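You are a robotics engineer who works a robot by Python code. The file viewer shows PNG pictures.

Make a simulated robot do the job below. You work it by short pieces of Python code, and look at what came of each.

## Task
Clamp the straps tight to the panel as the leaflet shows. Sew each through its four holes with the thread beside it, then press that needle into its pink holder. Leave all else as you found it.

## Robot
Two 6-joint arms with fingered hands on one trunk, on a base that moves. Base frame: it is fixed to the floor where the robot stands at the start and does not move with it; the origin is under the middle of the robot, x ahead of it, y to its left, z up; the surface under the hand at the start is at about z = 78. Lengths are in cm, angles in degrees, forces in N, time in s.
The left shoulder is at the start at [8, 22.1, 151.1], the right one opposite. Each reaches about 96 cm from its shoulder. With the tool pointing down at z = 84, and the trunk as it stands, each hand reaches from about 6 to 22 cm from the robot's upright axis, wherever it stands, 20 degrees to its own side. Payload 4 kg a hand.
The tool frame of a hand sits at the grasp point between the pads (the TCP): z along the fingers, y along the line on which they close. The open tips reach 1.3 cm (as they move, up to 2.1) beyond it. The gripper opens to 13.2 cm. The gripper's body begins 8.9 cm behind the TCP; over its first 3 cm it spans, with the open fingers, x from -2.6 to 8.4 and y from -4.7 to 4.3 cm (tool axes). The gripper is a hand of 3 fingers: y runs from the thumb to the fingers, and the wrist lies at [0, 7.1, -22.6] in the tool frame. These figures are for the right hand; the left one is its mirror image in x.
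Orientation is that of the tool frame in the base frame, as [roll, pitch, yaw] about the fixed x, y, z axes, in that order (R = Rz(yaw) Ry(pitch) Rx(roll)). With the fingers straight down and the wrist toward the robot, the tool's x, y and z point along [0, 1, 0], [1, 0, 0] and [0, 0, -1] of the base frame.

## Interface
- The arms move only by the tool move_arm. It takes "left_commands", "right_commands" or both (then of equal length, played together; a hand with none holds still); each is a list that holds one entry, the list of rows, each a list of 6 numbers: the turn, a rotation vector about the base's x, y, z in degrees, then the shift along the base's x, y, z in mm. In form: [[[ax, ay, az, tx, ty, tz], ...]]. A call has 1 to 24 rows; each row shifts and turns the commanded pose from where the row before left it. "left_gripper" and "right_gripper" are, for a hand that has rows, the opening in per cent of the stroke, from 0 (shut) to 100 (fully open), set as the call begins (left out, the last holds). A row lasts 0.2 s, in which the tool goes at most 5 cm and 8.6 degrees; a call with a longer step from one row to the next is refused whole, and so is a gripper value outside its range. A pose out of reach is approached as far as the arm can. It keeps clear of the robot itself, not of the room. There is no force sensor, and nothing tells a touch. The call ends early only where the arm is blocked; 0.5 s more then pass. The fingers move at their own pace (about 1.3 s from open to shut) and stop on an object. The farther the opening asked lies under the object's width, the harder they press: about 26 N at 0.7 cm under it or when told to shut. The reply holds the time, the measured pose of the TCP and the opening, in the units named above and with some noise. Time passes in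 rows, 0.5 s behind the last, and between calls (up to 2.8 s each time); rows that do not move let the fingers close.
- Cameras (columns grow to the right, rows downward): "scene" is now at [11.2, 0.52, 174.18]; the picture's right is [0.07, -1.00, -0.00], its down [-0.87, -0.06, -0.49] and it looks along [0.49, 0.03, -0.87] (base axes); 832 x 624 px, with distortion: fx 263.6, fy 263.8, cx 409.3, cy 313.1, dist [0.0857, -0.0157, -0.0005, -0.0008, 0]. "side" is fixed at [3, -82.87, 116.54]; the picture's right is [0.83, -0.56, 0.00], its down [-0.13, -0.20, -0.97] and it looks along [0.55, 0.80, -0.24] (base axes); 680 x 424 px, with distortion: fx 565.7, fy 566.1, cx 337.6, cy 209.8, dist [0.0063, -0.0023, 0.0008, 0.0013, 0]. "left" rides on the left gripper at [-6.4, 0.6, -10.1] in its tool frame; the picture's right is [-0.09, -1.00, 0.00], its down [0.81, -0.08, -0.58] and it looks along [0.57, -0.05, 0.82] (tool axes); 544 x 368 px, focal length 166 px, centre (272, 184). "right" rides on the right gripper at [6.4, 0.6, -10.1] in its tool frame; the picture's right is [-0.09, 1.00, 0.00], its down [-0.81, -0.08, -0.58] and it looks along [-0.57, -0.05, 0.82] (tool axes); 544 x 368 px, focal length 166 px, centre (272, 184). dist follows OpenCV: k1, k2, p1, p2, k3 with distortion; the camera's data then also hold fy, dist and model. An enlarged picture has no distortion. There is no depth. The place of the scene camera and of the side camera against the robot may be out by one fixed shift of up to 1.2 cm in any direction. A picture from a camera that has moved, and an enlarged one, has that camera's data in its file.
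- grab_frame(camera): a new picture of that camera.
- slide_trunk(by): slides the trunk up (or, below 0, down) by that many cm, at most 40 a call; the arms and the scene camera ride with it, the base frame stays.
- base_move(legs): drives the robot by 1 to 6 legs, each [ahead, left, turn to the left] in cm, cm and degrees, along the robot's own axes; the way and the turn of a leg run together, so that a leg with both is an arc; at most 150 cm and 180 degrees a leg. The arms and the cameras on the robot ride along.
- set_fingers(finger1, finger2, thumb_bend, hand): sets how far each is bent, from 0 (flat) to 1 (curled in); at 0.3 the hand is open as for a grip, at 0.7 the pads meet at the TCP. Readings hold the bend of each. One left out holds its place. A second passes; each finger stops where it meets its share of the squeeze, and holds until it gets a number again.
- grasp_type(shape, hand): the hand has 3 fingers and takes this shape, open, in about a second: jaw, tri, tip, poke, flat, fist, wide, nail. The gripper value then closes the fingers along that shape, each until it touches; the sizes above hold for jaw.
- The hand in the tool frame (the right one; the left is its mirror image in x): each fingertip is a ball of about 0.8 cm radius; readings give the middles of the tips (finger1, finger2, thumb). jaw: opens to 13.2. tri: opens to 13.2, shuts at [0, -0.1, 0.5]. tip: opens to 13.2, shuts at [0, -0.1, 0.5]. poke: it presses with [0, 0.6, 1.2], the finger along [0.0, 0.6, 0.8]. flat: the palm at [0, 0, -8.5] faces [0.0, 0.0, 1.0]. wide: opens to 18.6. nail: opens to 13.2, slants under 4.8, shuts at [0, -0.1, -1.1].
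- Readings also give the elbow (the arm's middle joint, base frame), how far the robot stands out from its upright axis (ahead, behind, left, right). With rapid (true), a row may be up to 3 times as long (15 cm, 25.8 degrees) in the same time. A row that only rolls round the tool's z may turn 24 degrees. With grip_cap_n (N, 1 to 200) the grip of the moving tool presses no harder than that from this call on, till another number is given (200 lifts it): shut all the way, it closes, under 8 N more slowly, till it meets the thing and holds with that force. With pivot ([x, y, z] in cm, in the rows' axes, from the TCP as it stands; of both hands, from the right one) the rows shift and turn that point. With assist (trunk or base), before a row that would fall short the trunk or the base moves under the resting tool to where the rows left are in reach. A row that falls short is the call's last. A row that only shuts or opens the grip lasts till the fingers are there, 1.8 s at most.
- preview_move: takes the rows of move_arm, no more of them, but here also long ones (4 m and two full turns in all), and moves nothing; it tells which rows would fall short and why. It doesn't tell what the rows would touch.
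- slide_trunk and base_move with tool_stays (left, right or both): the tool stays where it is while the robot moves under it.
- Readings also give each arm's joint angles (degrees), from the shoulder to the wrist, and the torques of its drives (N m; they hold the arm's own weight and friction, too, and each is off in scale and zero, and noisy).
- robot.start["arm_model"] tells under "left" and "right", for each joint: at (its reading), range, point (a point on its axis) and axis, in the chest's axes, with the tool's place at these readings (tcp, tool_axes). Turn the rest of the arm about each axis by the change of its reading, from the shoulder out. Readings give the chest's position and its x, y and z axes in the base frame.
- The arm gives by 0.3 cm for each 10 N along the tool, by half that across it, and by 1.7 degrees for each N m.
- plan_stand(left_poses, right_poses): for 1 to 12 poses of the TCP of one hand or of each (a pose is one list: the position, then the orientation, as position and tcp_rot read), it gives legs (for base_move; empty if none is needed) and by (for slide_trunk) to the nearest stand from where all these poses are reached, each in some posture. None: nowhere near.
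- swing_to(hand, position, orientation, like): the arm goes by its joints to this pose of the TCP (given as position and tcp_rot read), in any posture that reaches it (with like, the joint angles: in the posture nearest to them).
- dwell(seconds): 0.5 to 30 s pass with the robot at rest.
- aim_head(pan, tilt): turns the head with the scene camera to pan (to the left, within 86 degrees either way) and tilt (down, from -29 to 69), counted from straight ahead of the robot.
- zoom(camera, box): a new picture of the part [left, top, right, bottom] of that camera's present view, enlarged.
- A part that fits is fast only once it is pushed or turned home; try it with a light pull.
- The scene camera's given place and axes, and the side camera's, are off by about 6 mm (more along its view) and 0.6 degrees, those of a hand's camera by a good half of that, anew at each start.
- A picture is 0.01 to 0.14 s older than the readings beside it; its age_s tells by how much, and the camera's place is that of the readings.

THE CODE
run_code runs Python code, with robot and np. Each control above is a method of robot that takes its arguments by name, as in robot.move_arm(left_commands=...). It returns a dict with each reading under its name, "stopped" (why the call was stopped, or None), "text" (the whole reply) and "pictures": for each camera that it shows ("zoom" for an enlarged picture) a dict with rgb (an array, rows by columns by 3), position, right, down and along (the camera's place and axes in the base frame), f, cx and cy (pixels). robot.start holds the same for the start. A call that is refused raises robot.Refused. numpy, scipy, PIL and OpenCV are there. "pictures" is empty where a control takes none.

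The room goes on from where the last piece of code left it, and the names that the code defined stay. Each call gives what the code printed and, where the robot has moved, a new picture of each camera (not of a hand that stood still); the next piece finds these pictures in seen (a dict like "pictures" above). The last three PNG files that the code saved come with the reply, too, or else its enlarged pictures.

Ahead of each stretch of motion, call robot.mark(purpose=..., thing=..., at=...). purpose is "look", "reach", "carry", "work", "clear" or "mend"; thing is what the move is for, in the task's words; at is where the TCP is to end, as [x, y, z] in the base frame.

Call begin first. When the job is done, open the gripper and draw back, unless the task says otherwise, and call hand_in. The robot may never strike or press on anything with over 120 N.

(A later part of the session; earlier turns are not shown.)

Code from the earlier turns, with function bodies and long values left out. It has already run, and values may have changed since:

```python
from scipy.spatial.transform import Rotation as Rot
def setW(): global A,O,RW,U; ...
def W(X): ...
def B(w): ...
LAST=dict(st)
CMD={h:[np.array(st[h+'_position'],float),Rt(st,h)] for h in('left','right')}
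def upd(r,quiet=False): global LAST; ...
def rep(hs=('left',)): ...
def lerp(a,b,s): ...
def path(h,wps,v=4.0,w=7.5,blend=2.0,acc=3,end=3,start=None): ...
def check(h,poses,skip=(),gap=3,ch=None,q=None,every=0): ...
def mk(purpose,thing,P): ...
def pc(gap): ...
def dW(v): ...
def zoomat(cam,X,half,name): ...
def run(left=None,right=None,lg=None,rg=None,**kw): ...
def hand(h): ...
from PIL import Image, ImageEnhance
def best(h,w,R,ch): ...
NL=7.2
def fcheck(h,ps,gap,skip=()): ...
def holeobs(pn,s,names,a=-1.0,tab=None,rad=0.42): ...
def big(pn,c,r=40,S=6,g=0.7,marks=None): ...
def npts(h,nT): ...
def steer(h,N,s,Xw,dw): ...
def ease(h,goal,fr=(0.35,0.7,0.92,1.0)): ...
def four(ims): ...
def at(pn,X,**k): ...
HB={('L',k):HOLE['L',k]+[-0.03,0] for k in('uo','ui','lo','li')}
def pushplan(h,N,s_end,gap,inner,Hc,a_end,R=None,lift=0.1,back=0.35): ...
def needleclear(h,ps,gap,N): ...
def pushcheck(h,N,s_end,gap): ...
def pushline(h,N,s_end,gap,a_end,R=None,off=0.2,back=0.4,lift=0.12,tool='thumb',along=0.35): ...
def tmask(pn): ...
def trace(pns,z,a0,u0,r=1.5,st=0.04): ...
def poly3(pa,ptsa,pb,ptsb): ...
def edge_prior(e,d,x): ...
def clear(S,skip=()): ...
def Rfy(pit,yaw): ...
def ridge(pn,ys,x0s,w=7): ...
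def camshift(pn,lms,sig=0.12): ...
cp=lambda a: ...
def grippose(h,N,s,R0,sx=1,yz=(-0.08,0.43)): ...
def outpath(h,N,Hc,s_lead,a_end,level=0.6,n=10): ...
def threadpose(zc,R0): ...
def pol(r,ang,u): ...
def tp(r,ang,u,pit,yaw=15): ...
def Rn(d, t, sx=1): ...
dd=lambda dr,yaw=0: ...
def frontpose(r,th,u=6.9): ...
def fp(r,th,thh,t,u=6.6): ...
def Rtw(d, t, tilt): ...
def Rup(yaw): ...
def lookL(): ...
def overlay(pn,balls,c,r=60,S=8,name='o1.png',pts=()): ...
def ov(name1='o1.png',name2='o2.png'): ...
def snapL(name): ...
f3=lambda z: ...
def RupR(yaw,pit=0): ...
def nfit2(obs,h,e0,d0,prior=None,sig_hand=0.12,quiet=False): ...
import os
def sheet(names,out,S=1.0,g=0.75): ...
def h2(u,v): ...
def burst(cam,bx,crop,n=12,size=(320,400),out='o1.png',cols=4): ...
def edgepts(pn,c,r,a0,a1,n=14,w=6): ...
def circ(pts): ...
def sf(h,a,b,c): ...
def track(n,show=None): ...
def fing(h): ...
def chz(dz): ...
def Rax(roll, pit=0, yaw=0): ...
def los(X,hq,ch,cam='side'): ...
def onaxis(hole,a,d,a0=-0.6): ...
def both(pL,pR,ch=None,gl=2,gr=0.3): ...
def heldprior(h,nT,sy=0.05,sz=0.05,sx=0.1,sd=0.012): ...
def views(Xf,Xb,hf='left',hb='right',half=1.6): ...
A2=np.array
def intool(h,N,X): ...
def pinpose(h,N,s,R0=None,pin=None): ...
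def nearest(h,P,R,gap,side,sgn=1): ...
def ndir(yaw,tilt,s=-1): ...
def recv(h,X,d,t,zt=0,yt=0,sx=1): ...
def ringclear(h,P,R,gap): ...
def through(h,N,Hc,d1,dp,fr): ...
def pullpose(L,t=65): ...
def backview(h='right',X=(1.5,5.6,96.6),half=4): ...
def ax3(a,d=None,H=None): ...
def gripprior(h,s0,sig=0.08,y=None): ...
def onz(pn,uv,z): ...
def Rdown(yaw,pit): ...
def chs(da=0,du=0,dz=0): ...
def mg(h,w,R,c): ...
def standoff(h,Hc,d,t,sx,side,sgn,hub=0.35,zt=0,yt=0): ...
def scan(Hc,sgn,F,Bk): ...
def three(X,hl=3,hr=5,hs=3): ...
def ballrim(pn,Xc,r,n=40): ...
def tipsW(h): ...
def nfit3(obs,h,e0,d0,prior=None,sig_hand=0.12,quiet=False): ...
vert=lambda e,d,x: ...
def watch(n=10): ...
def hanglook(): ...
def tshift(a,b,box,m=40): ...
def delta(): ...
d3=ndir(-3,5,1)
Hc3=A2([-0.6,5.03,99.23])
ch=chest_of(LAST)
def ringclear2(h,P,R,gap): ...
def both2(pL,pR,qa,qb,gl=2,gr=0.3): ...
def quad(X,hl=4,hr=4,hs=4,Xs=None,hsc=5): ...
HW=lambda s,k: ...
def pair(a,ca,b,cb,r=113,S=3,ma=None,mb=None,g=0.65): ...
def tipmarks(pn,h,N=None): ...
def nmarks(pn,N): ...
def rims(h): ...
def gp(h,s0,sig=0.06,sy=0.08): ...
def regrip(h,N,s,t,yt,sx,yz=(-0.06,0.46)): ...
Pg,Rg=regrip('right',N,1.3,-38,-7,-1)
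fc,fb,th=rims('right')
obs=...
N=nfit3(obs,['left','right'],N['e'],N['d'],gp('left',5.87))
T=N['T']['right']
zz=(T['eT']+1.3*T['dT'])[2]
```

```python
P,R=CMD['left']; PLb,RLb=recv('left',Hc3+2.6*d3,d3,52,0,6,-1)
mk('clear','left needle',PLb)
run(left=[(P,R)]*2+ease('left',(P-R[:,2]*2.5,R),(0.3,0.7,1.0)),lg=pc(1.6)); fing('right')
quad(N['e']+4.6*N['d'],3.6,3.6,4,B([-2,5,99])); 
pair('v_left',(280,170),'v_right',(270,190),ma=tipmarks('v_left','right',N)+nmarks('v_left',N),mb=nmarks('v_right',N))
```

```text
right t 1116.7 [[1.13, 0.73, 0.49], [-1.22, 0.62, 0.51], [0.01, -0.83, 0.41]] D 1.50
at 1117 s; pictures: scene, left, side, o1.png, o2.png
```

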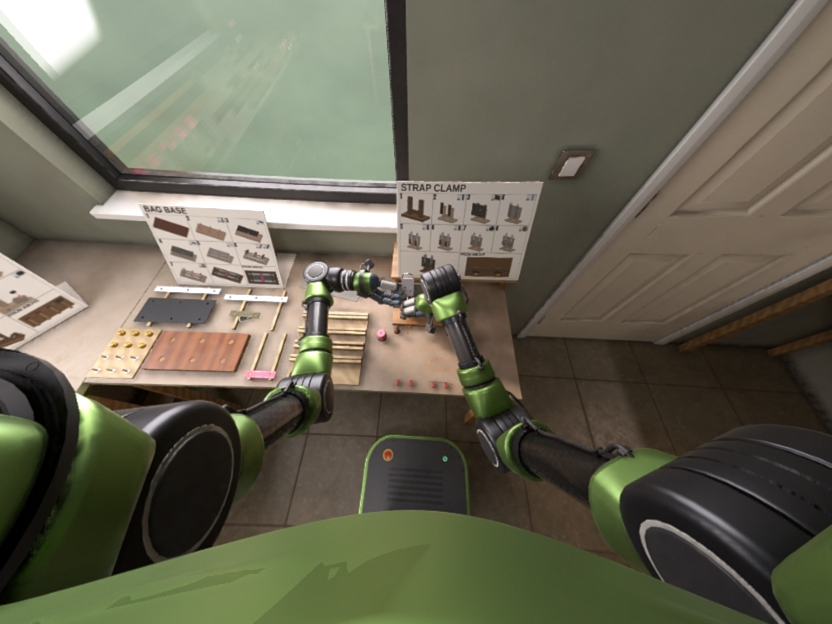

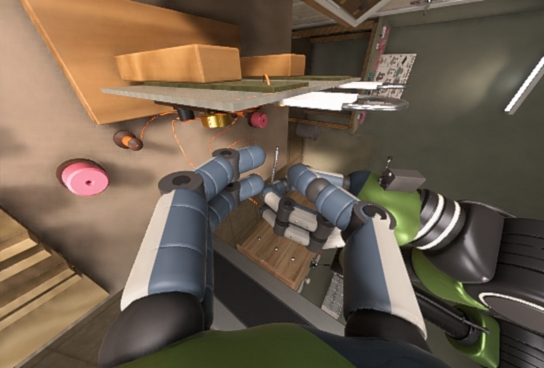

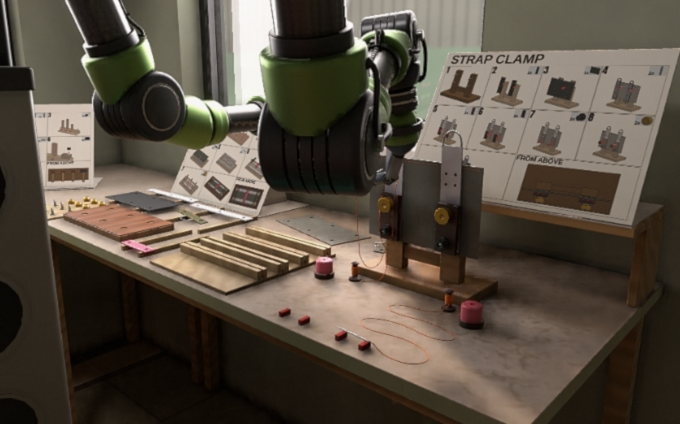

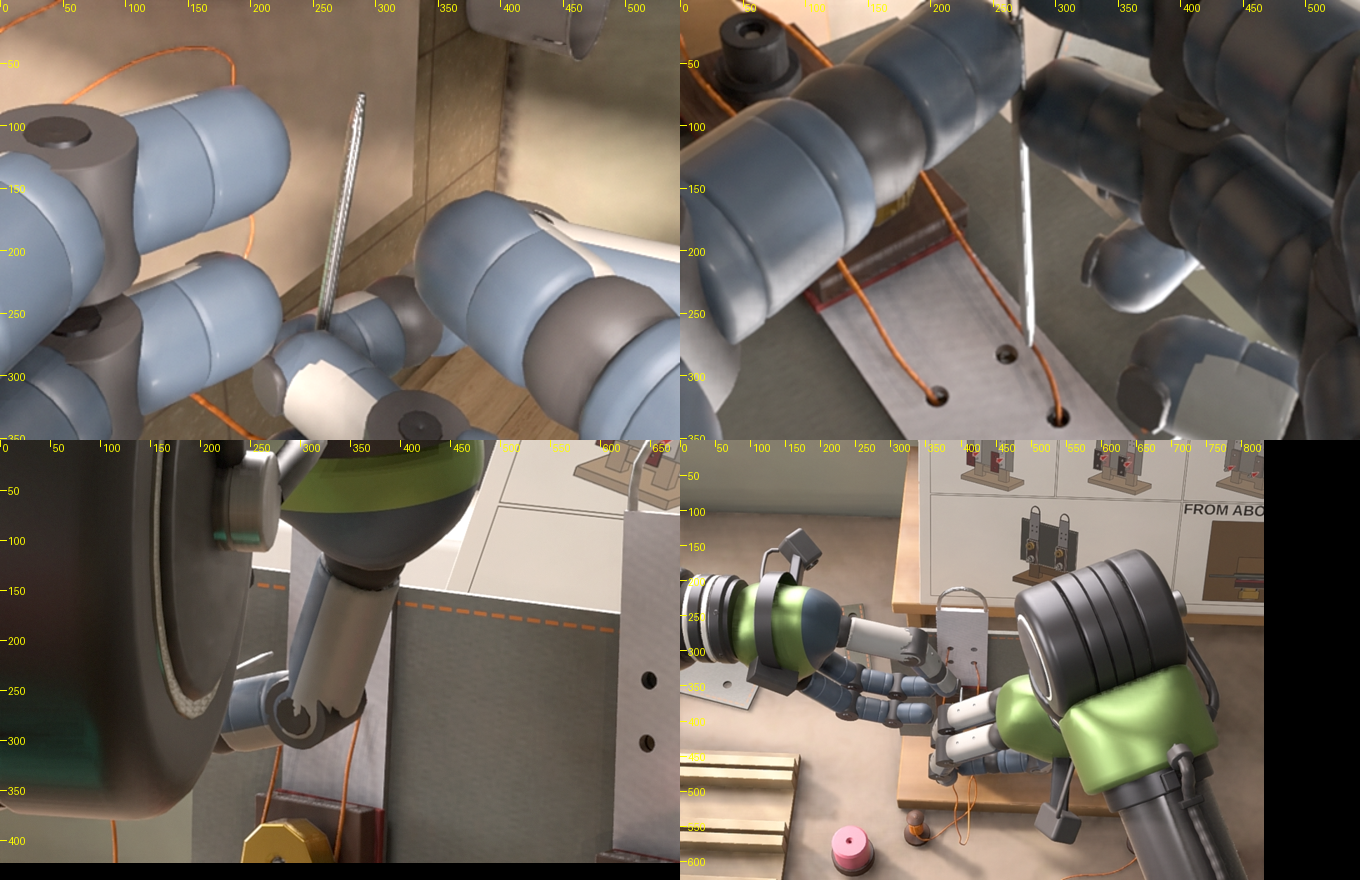

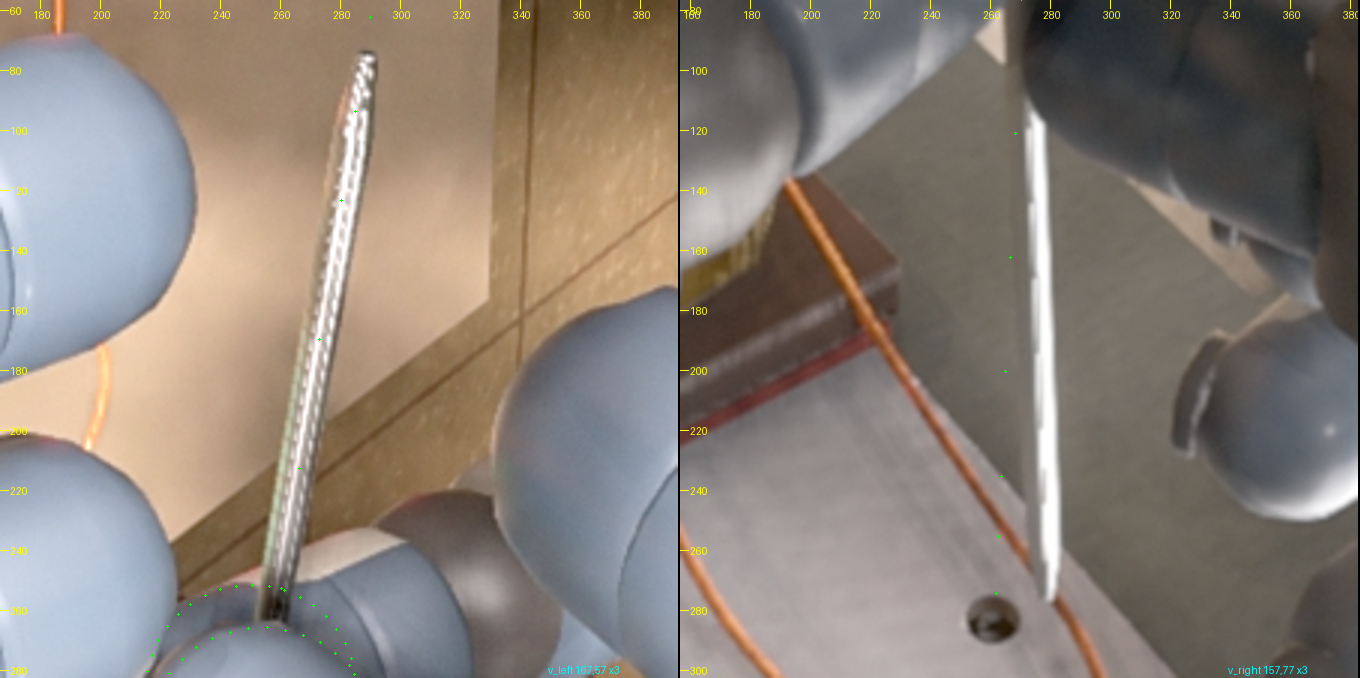

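```python
obs=[('v_left','tip',(289,73),2),('v_left','on',(258.5,255),1.2),('v_right','tip',(279,277),2),('v_right','on',(273,130),1.2),('v_side','tip',(272,212),1.5),('v_right',HW('L','lo'),(260.5,283),1.2),('v_right',HW('L','li'),(205,317),1.5),('v_right',HW('L','uo'),(302,334),1.5)]
N=nfit3(obs,['right'],N['e'],N['d'],gp('right',1.26,0.04,0.06)); nR=dict(N['T']['right'])
ytR=np.degrees(np.arctan2(nR['dT'][1],-nR['dT'][0])); print('yt',ytR)
for yaw,tilt in((-3,5),(-4,7),(-5,8),(-6,8)):
    d=ndir(yaw,tilt,1); print(yaw,tilt,[(t,standoff('right',Hc3,d,t,-1,-1,1,yt=ytR)[0],ringclear2('right',*recv('right',Hc3-2.35*d,d,t,0,ytR,-1),0)[1]) for t in(-38,-42,-46)],'L',[(yt,standoff('left',Hc3,d,50,-1,1,1,yt=yt)[0]) for yt in(3,5,7)])
```

```text
eye [-11.56   5.71  97.94] tip [-4.47  5.67 99.2 ] dir [0.985, -0.006, 0.174] 
  offs L [ 0.05 -0.04  0.03] R [-0.06  0.2   0.07] side [-0.01  0.   -0.01] scene [0. 0. 0.] 
  res [ 0.5 -0.1  0.3 -0.2 -0.3  0.3 -0.1  0.2  0.4  0.3  0.1 -0.3 -0.1 -0.3 -0.4 -0.6 -0.3]
   right tool: s at thumb 1.22 (from tip 5.98) y,z there [-0.06  0.46] dir [-0.998, -0.054, -0.006] sd [0.07 0.03 0.04]
yt -3.118999192169424
-3 5 [(-38, np.float64(2.45), (0.31, 'palm')), (-42, np.float64(2.44), (0.06, 'palm')), (-46, np.float64(2.42), (0.0, 'palm'))] L [(3, np.float64(2.4)), (5, np.float64(2.32)), (7, np.float64(2.24))]
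-4 7 [(-38, np.float64(2.4), (0.7, 'palm')), (-42, np.float64(2.38), (0.47, 'palm')), (-46, np.float64(2.36), (0.39, 'palm'))] L [(3, np.float64(2.34)), (5, np.float64(2.25)), (7, np.float64(2.17))]
-5 8 [(-38, np.float64(2.39), (0.97, 'palm')), (-42, np.float64(2.36), (0.75, 'palm')), (-46, np.float64(2.34), (0.67, 'palm'))] L [(3, np.float64(2.28)), (5, np.float64(2.2)), (7, np.float64(2.12))]
-6 8 [(-38, np.float64(2.42), (1.13, 'palm')), (-42, np.float64(2.38), (0.91, 'palm')), (-46, np.float64(2.36), (0.83, 'palm'))] L [(3, np.float64(2.24)), (5, np.float64(2.15)), (7, np.float64(2.11))]
at 1117 s; pictures: none, as the robot has not moved
```

```python
dE=ndir(-2,4,1); d3=ndir(-4.5,7.5,1)
def onaxis2(Hc,d,a): return Hc+d*(a-Hc[0])/d[0]
P1,R1=steer('right',N,NL,onaxis2(Hc3,dE,-1.65),dE)
Q=Rot.from_rotvec(dW(dE)*np.radians(4)).as_matrix(); Xa=B(onaxis2(Hc3,dE,-1.65)); P1,R1=Xa+Q@(P1-Xa),Q@R1
print(W(P1),(RW.T@R1)[:,2],best('right',W(P1),R1,ch))
pR=path('right',[(P1,R1)],v=0.6,w=2,acc=2,end=3)
PLb,RLb=recv('left',Hc3+2.9*d3,d3,52,0,4,-1); PLb=PLb-RLb[:,2]*2.2
P0,R0=CMD['left']; Rm=lerp((P0,R0),(PLb,RLb),0.5)[1]
pL=path('left',[(B([-4.5,13.2,103.5]),lerp((P0,R0),(PLb,RLb),0.25)[1]),(B([2.6,13.2,103.5]),lerp((P0,R0),(PLb,RLb),0.75)[1]),(PLb,RLb)],v=2.8,blend=3)
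check('left',pL,gap=1.6); fcheck('left',pL,1.6); check('right',pR,gap=0); print(W(PLb),len(pL),len(pR)); both(pL,pR,gl=1.6,gr=0)
```

```text
[-7.65  4.85 99.15] [ 0.07  0.67 -0.74] [(9, [-21, 16, 97, 0, -106, -70])]
left 9 rows; ikerr 0.0 joint margin (np.float64(5.9), 4, array([  13.,   30.,   60.,   93., -109.,   82.])) max step 8 end q [   7.   33.   52.   90. -104.   74.] 
   clear [(0.7, 'sL', 'finger', 8), (0.8, 'gL', 'tip', 8), (1.0, 'pan', 'tip', 7)]
  fine left [(0.6, 'sL', 'thumb', 8), (0.8, 'gL', 'fing', 8), (0.9, 'pan', 'hub', 8), (3.9, 'postL', 'hub', 8), (4.4, 'redL', 'hub', 8)]
right 7 rows; ikerr 0.0 joint margin (np.float64(8.2), 6, array([ -21.,   16.,   97.,   -1., -107.,  -70.])) max step 1 end q [ -21.   16.   97.   -1. -107.  -70.] 
   clear [(3.0, 'sR', 'box', 6), (4.5, 'sL', 'tip', 6), (4.8, 'pan', 'tip', 6), (5.7, 'nutL', 'tip', 3)]
[  2.24   6.96 101.12] 9 7
arms [(np.float64(2.0), 'tip', 'tip', 0), (np.float64(2.6), 'tip', 'tip', 1), (np.float64(4.6), 'tip', 'finger', 2)] [2.0, 2.6, 4.6, 6.5, 8.0, 8.3, 7.2, 6.6, 6.4]
at 1117 s; pictures: none, as the robot has not moved
```

```python
mk('work','left needle',P1)
run(left=pL,right=pR); rep(('left','right')); fing('right')
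zoomat('right',B([-1.2,5.6,98.6]),2.2,'v_right'); zoomat('scene',B([-2,5,99]),3,'v_scene'); zoomat('side',B([-2,5,99]),3,'v_side'); zoomat('left',B([0,5.6,98.6]),3,'v_left')
for n in('v_left','v_side','v_scene','v_right'): os.remove(n+'.png')
sheet(['v_side','v_left'],'o1.png')
e,d=npts('right',nR)
im=Image.new('RGB',(1360,680)); im.paste(big('v_right',(272,184),r=113,S=3),(0,0)); im.paste(at('v_scene',B([-2,5,99]),r=56,S=6),(680,0)); im.save('o2.png')
```

```text
left t 1119.2 W [  2.3    6.89 101.03] meas-cmd [ 0.06 -0.07 -0.09] [ 0.2  0.2 -0.2] gap 1.58 q [   6.   32.   54.   90. -104.   75.]
right t 1119.2 W [-7.53  4.94 99.09] meas-cmd [ 0.12  0.1  -0.06] [-0.  -0.   0.2] gap 0.0 q [ -21.   15.   98.   -1. -107.  -70.]
right t 1119.2 [[1.13, 0.73, 0.49], [-1.22, 0.62, 0.51], [0.01, -0.83, 0.41]] D 1.50
at 1119 s; pictures: scene, right, left, side, o1.png, o2.png
```

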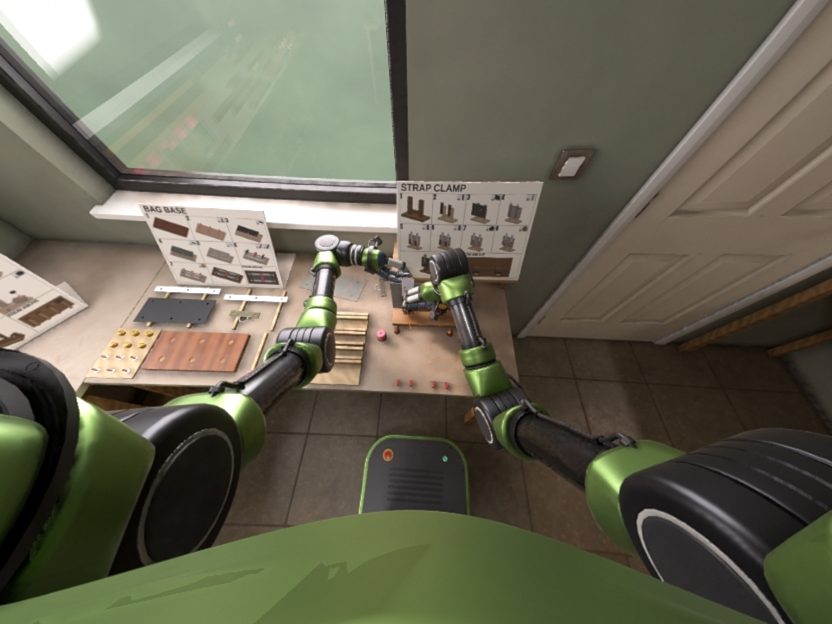

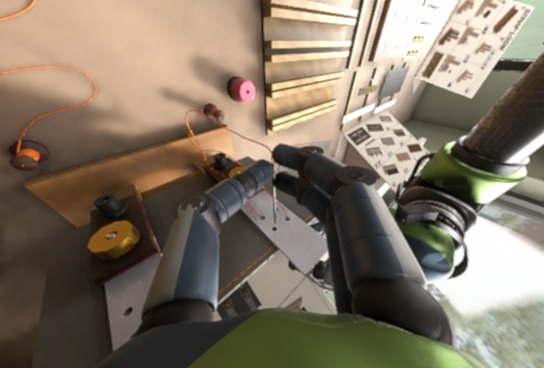

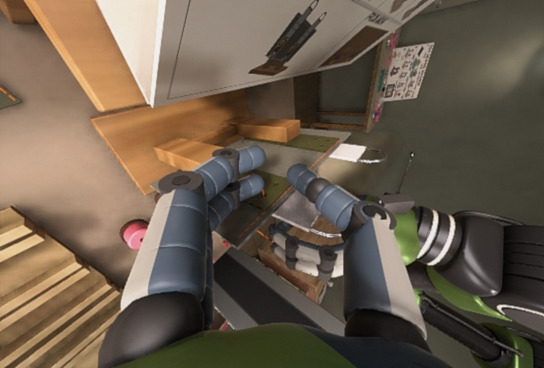

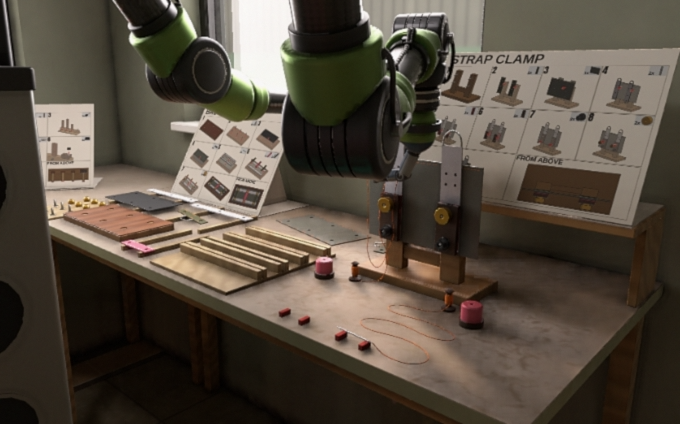

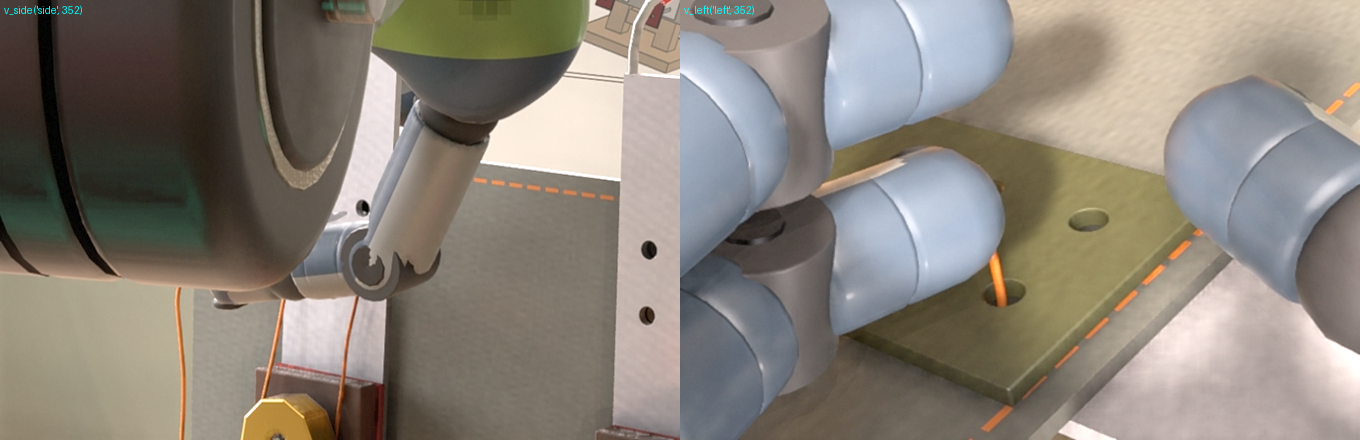

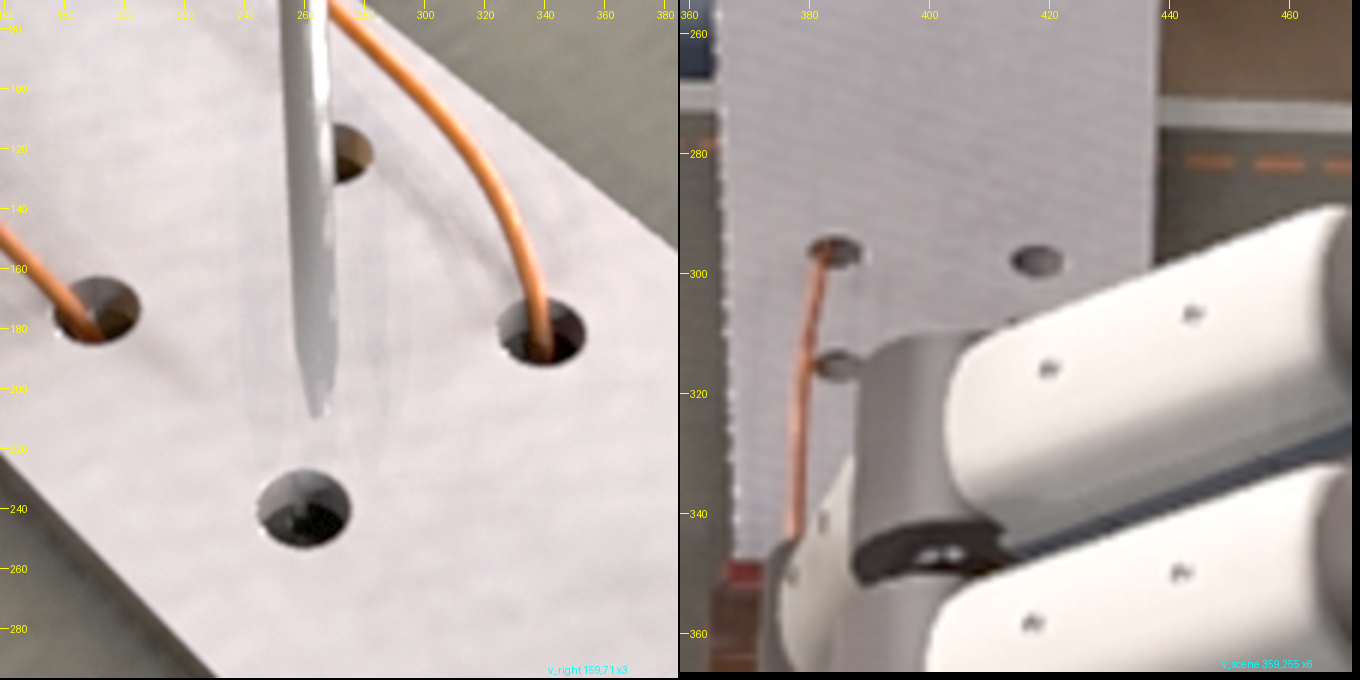

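```python
big('v_side',(352,203),r=30,S=10).save('o1.png')
```

```text
at 1119 s; pictures: o1.png
```

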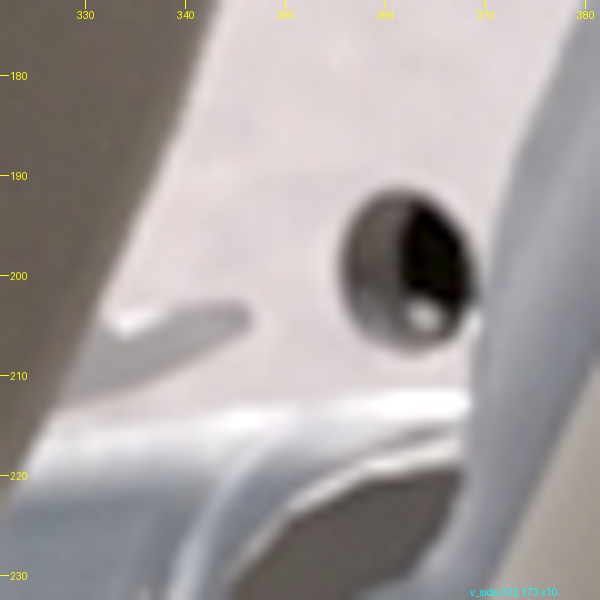

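```python
obs=[('v_right','tip',(264,209.5),1.5),('v_right','on',(260,80),1.2),('v_side','tip',(346.7,204.3),0.7),('v_side',HW('L','ui'),(362.2,199.6),0.5),('v_right',HW('L','ui'),(260,240),0.8),('v_right',HW('L','li'),(191,174),1.2),('v_right',HW('L','uo'),(339,181),1.2)]
N=nfit3(obs,['right'],e,d,heldprior('right',nR))
def pierce(N,a): e_,d_=W(N['e']),RW.T@N['d']; return (e_+d_*(a-e_[0])/d_[0]).round(2)
print(pierce(N,-1.0),pierce(N,-0.2),'want',onaxis2(Hc3,dE,-1.0),onaxis2(Hc3,dE,-0.2))
```

```text
eye [-8.72  5.35 98.64] tip [-1.55  5.11 99.14] dir [0.997, -0.033, 0.069] 
  offs L [-0. -0. -0.] R [0.   0.14 0.05] side [-0.01  0.01 -0.01] scene [0. 0. 0.] 
  res [ 0.1  0.  -0.1 -0.1 -0.1  0.   0.1  0.2 -0.5 -0.1 -0.1  0.1  0.7 -0.1 -0.   0.1  0.  -0.2  0.1]
   right tool: s at thumb 1.22 (from tip 5.98) y,z there [-0.06  0.46] dir [-0.998, -0.057, -0.005] sd [0.06 0.03 0.05]
[-1.    5.09 99.18] [-0.2   5.07 99.23] want [-1.    5.04 99.2 ] [-0.2   5.02 99.26]
at 1119 s; pictures: none, as the robot has not moved
```

```python
g=steer('right',N,NL,onaxis2(Hc3,dE,-0.85),dE)
run(right=ease('right',g,(0.4,0.8,1.0))); rep(('right',))
zoomat('right',B([-1.2,5.6,98.6]),2.2,'v_right'); zoomat('side',B([-2,5,99]),3,'v_side'); os.remove('v_right.png'); os.remove('v_side.png')
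im=Image.new('RGB',(1360,680)); im.paste(big('v_right',(272,184),r=113,S=3),(0,0)); im.paste(big('v_side',(352,203),r=30,S=10),(680,0)); im.save('o2.png')
```

```text
right t 1120.2 W [-6.91  4.98 99.19] meas-cmd [ 0.05  0.2  -0.02] [0.1 0.1 0.4] gap 0.0 q [ -21.   16.   97.   -1. -107.  -70.]
at 1120 s; pictures: scene, right, side, o2.png
```

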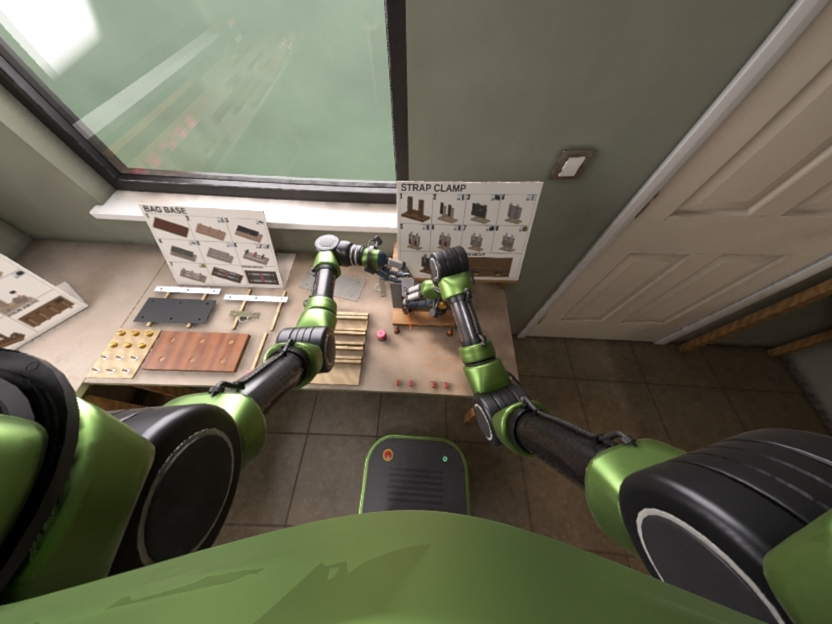

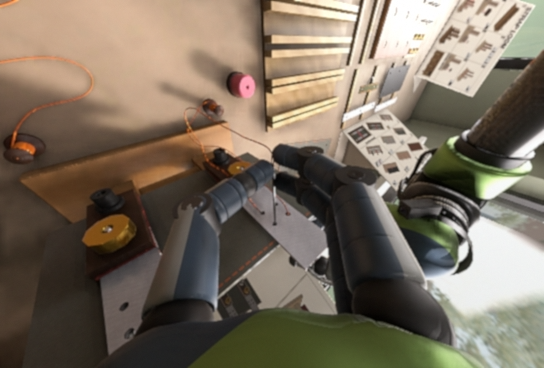

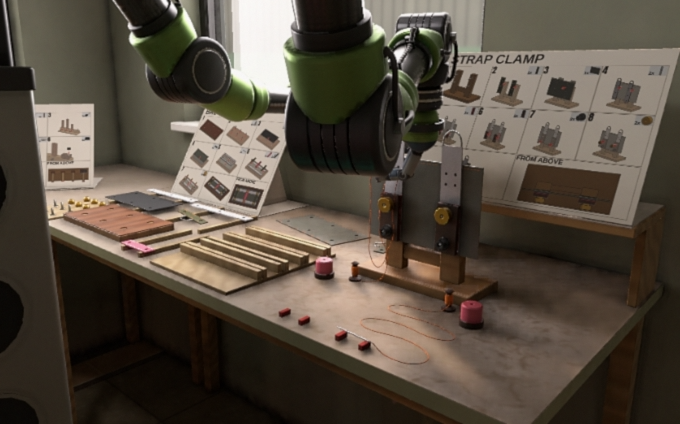

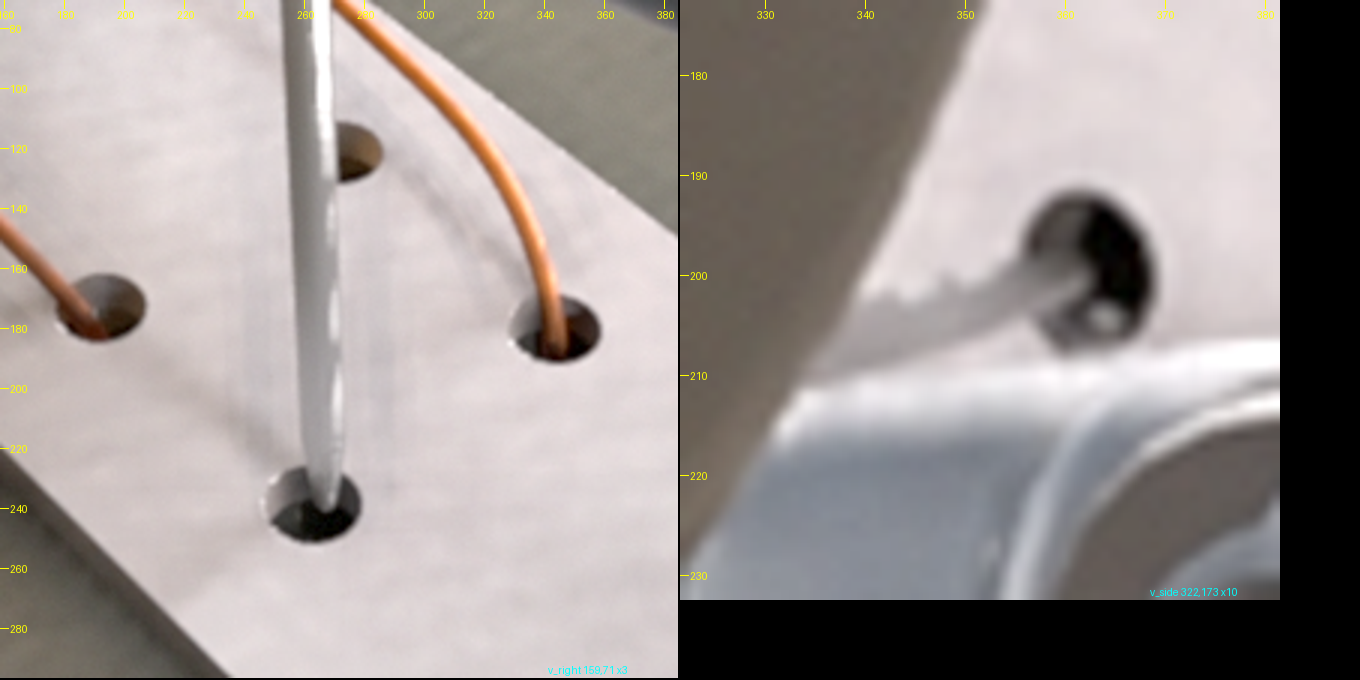

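```python
obs=[('v_right','tip',(267,241),1.5),('v_right','on',(261,80),1.2),('v_side','tip',(363,199),0.8),('v_side',HW('L','ui'),(362.2,199.6),0.5),('v_right',HW('L','ui'),(262.5,238.5),0.8),('v_right',HW('L','li'),(192.5,173),1.2),('v_right',HW('L','uo'),(343.5,180),1.2)]
N=nfit3(obs,['right'],N['e'],N['d'],heldprior('right',nR)); print(pierce(N,-1.0),pierce(N,-0.2))
if np.abs(pierce(N,-0.6)-Hc3).max()<0.09:
    g=steer('right',N,NL,onaxis2(Hc3,dE,0.45),dE)
    run(right=ease('right',g,(0.15,0.35,0.55,0.75,0.92,1.0))); rep(('right',)); fing('right')
    zoomat('right',B([-2.5,5.3,99]),3,'v_right'); zoomat('left',B([0.3,5.3,99]),2.2,'v_left'); os.remove('v_right.png'); os.remove('v_left.png')
    pair('v_left',(272,184),'v_right',(272,184))
```

```text
eye [-8.02  5.27 98.71] tip [-0.84  5.03 99.22] dir [0.997, -0.032, 0.071] 
  offs L [ 0. -0.  0.] R [0.02 0.09 0.03] side [-0.01  0.01 -0.01] scene [0. 0. 0.] 
  res [-0.1 -0.   0.  -0.1 -0.1  0.   0.1  0.4 -0.5 -0.4  0.  -0.1  0.7 -0.3 -0.1 -0.1  0.  -0.  -0.1]
   right tool: s at thumb 1.19 (from tip 6.01) y,z there [-0.06  0.46] dir [-0.998, -0.055, -0.007] sd [0.06 0.03 0.05]
[-1.    5.04 99.21] [-0.2   5.01 99.27]
right t 1121.9 W [-5.54  4.9  99.26] meas-cmd [ 0.13  0.14 -0.04] [-0.1  0.1  0.5] gap 0.0 q [ -20.   18.   95.   -1. -106.  -71.]
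right t 1121.9 [[1.21, 0.58, 0.48], [-1.21, 0.54, 0.48], [0.0, -0.67, 0.28]] D 1.23
at 1122 s; pictures: scene, right, side, o2.png
```

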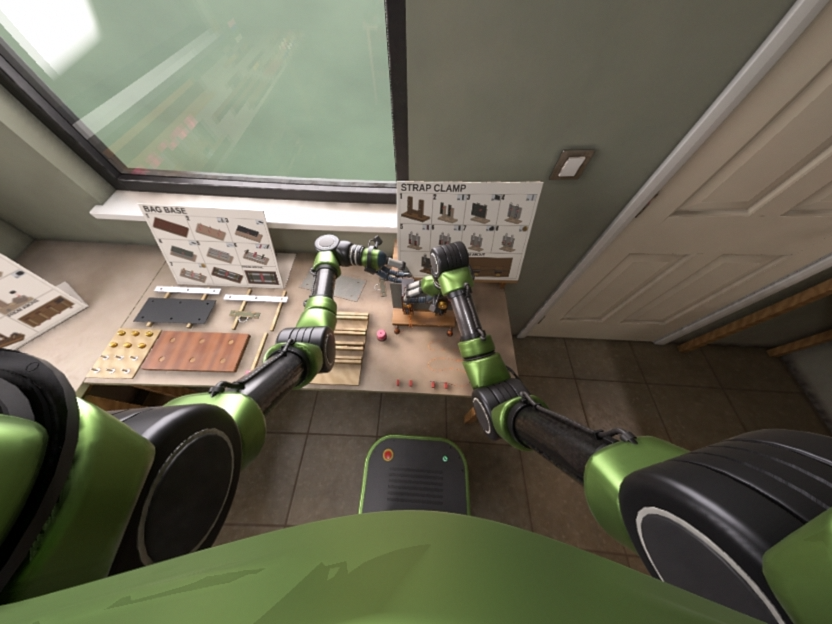

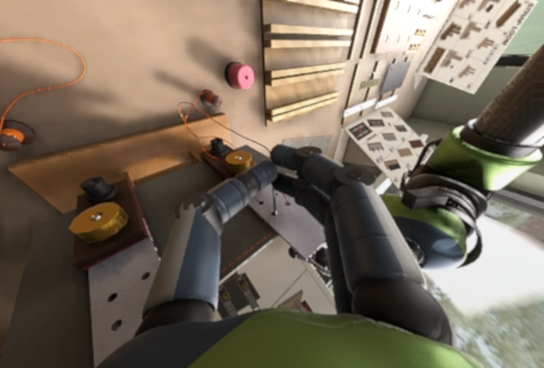

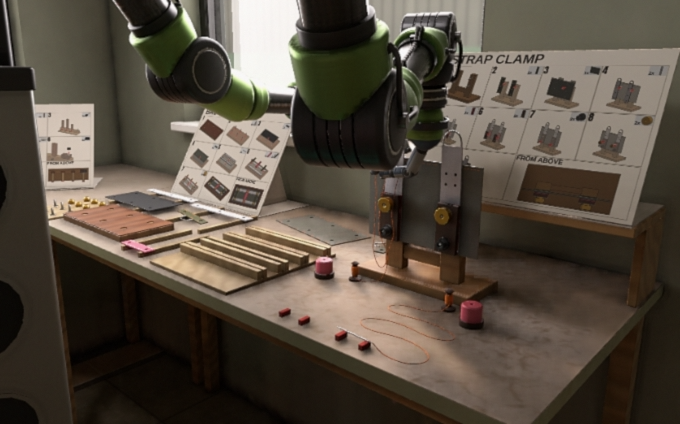

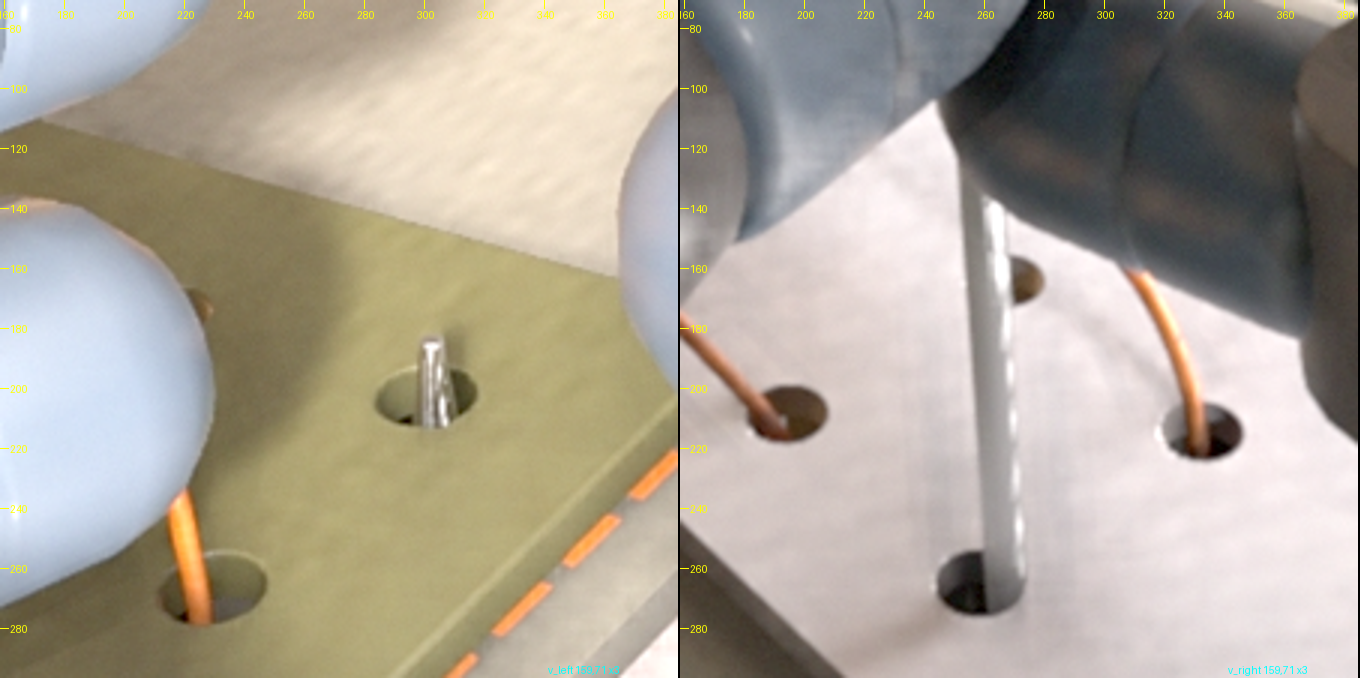

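```python
e,d=npts('right',nR); quad(e+2.5*d,3.6,3.6,4,B([-4,5,99]))
im=Image.new('RGB',(1360,680)); im.paste(big('v_right',(272,140),r=113,S=3,marks=[np.array([e+s*d for s in(0,0.78,2,3,4,5)])]),(0,0)); im.save('o2.png')
```

```text
at 1123 s; pictures: o1.png, o2.png
```

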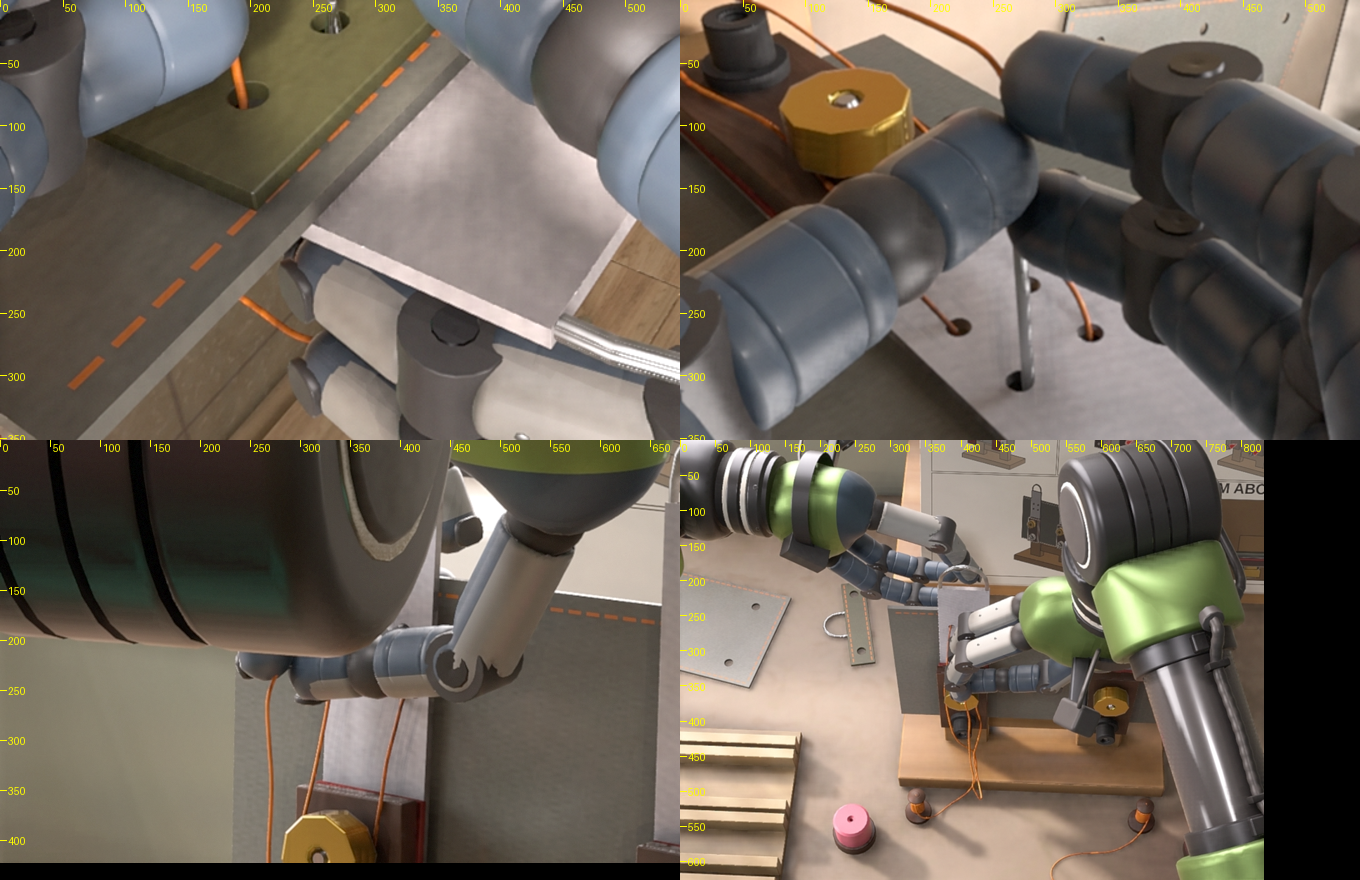

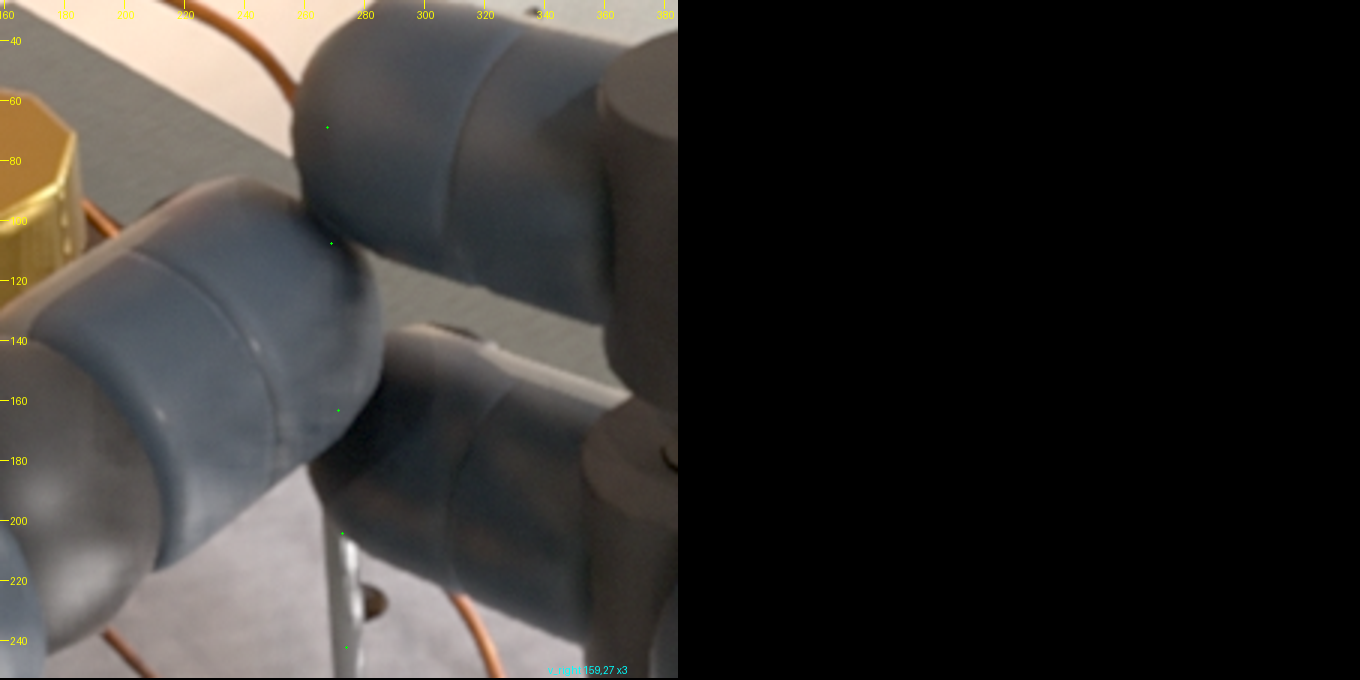

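```python
zoomat('side',e,2,'v_side'); zoomat('left',e+1*d,2.2,'v_left'); os.remove('v_side.png'); os.remove('v_left.png')
nd=np.array([e+s*d for s in(0,0.78,2,3,4,5)])
im=Image.new('RGB',(1360,680)); im.paste(at('v_side',e+0.8*d,r=56,S=6,marks=[nd]),(0,0)); im.paste(at('v_left',e+1*d,r=113,S=3,marks=[nd]+tipmarks('v_left','right')),(680,0)); im.save('o2.png')
```

```text
at 1123 s; pictures: o2.png
```

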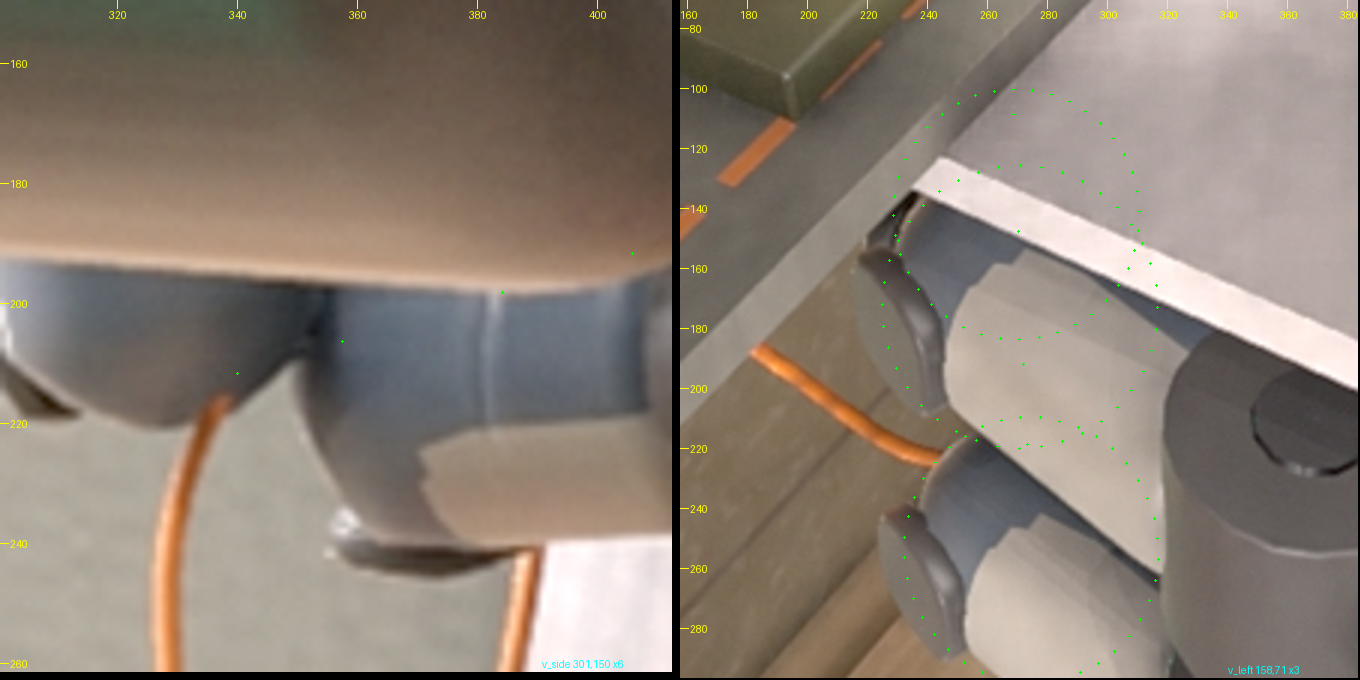

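```python
zoomat('right',B([-2.5,5.3,99]),3,'v_right'); zoomat('left',B([0.3,5.3,99]),2.2,'v_left'); os.remove('v_right.png'); os.remove('v_left.png')
HBW=lambda s,k:A2([-0.2,*HB[(s,k)]])
obs=[('v_left','tip',(302,183.5),1.5),('v_left',HBW('L','ui'),(300.5,202.5),1),('v_left',HBW('L','uo'),(229.5,266.5),1.2),('v_right','on',(260,145),1.2),('v_right','on',(266.5,255),1.2),('v_right',HW('L','ui'),(258,264.5),1),('v_right',HW('L','li'),(194,208.5),1.2),('v_right',HW('L','uo'),(332,214.5),1.2)]
N=nfit3(obs,['right'],e,d,heldprior('right',nR,sx=1.0,sy=0.08,sz=0.06,sd=0.03)); print(pierce(N,-1.0),pierce(N,-0.2))
```

```text
eye [-6.87  5.2  98.82] tip [ 0.3   5.04 99.42] dir [0.996, -0.023, 0.084] 
  offs L [-0.01 -0.05  0.  ] R [-0.03  0.1   0.09] side [0. 0. 0.] scene [0. 0. 0.] 
  res [-0.  -0.  -0.1  0.4  0.2 -0.4  0.2 -0.2  0.2 -0.2 -0.1 -0.2  0.1  0.3  0.1 -0.1 -0.1 -0.   0.5 -0.2]
   right tool: s at thumb 1.34 (from tip 5.86) y,z there [-0.09  0.46] dir [-0.999, -0.039, -0.011] sd [0.07 0.04 0.07]
[-1.    5.07 99.31] [-0.2   5.05 99.38]
at 1123 s; pictures: 2719_zoom.png, 2720_zoom.png
```

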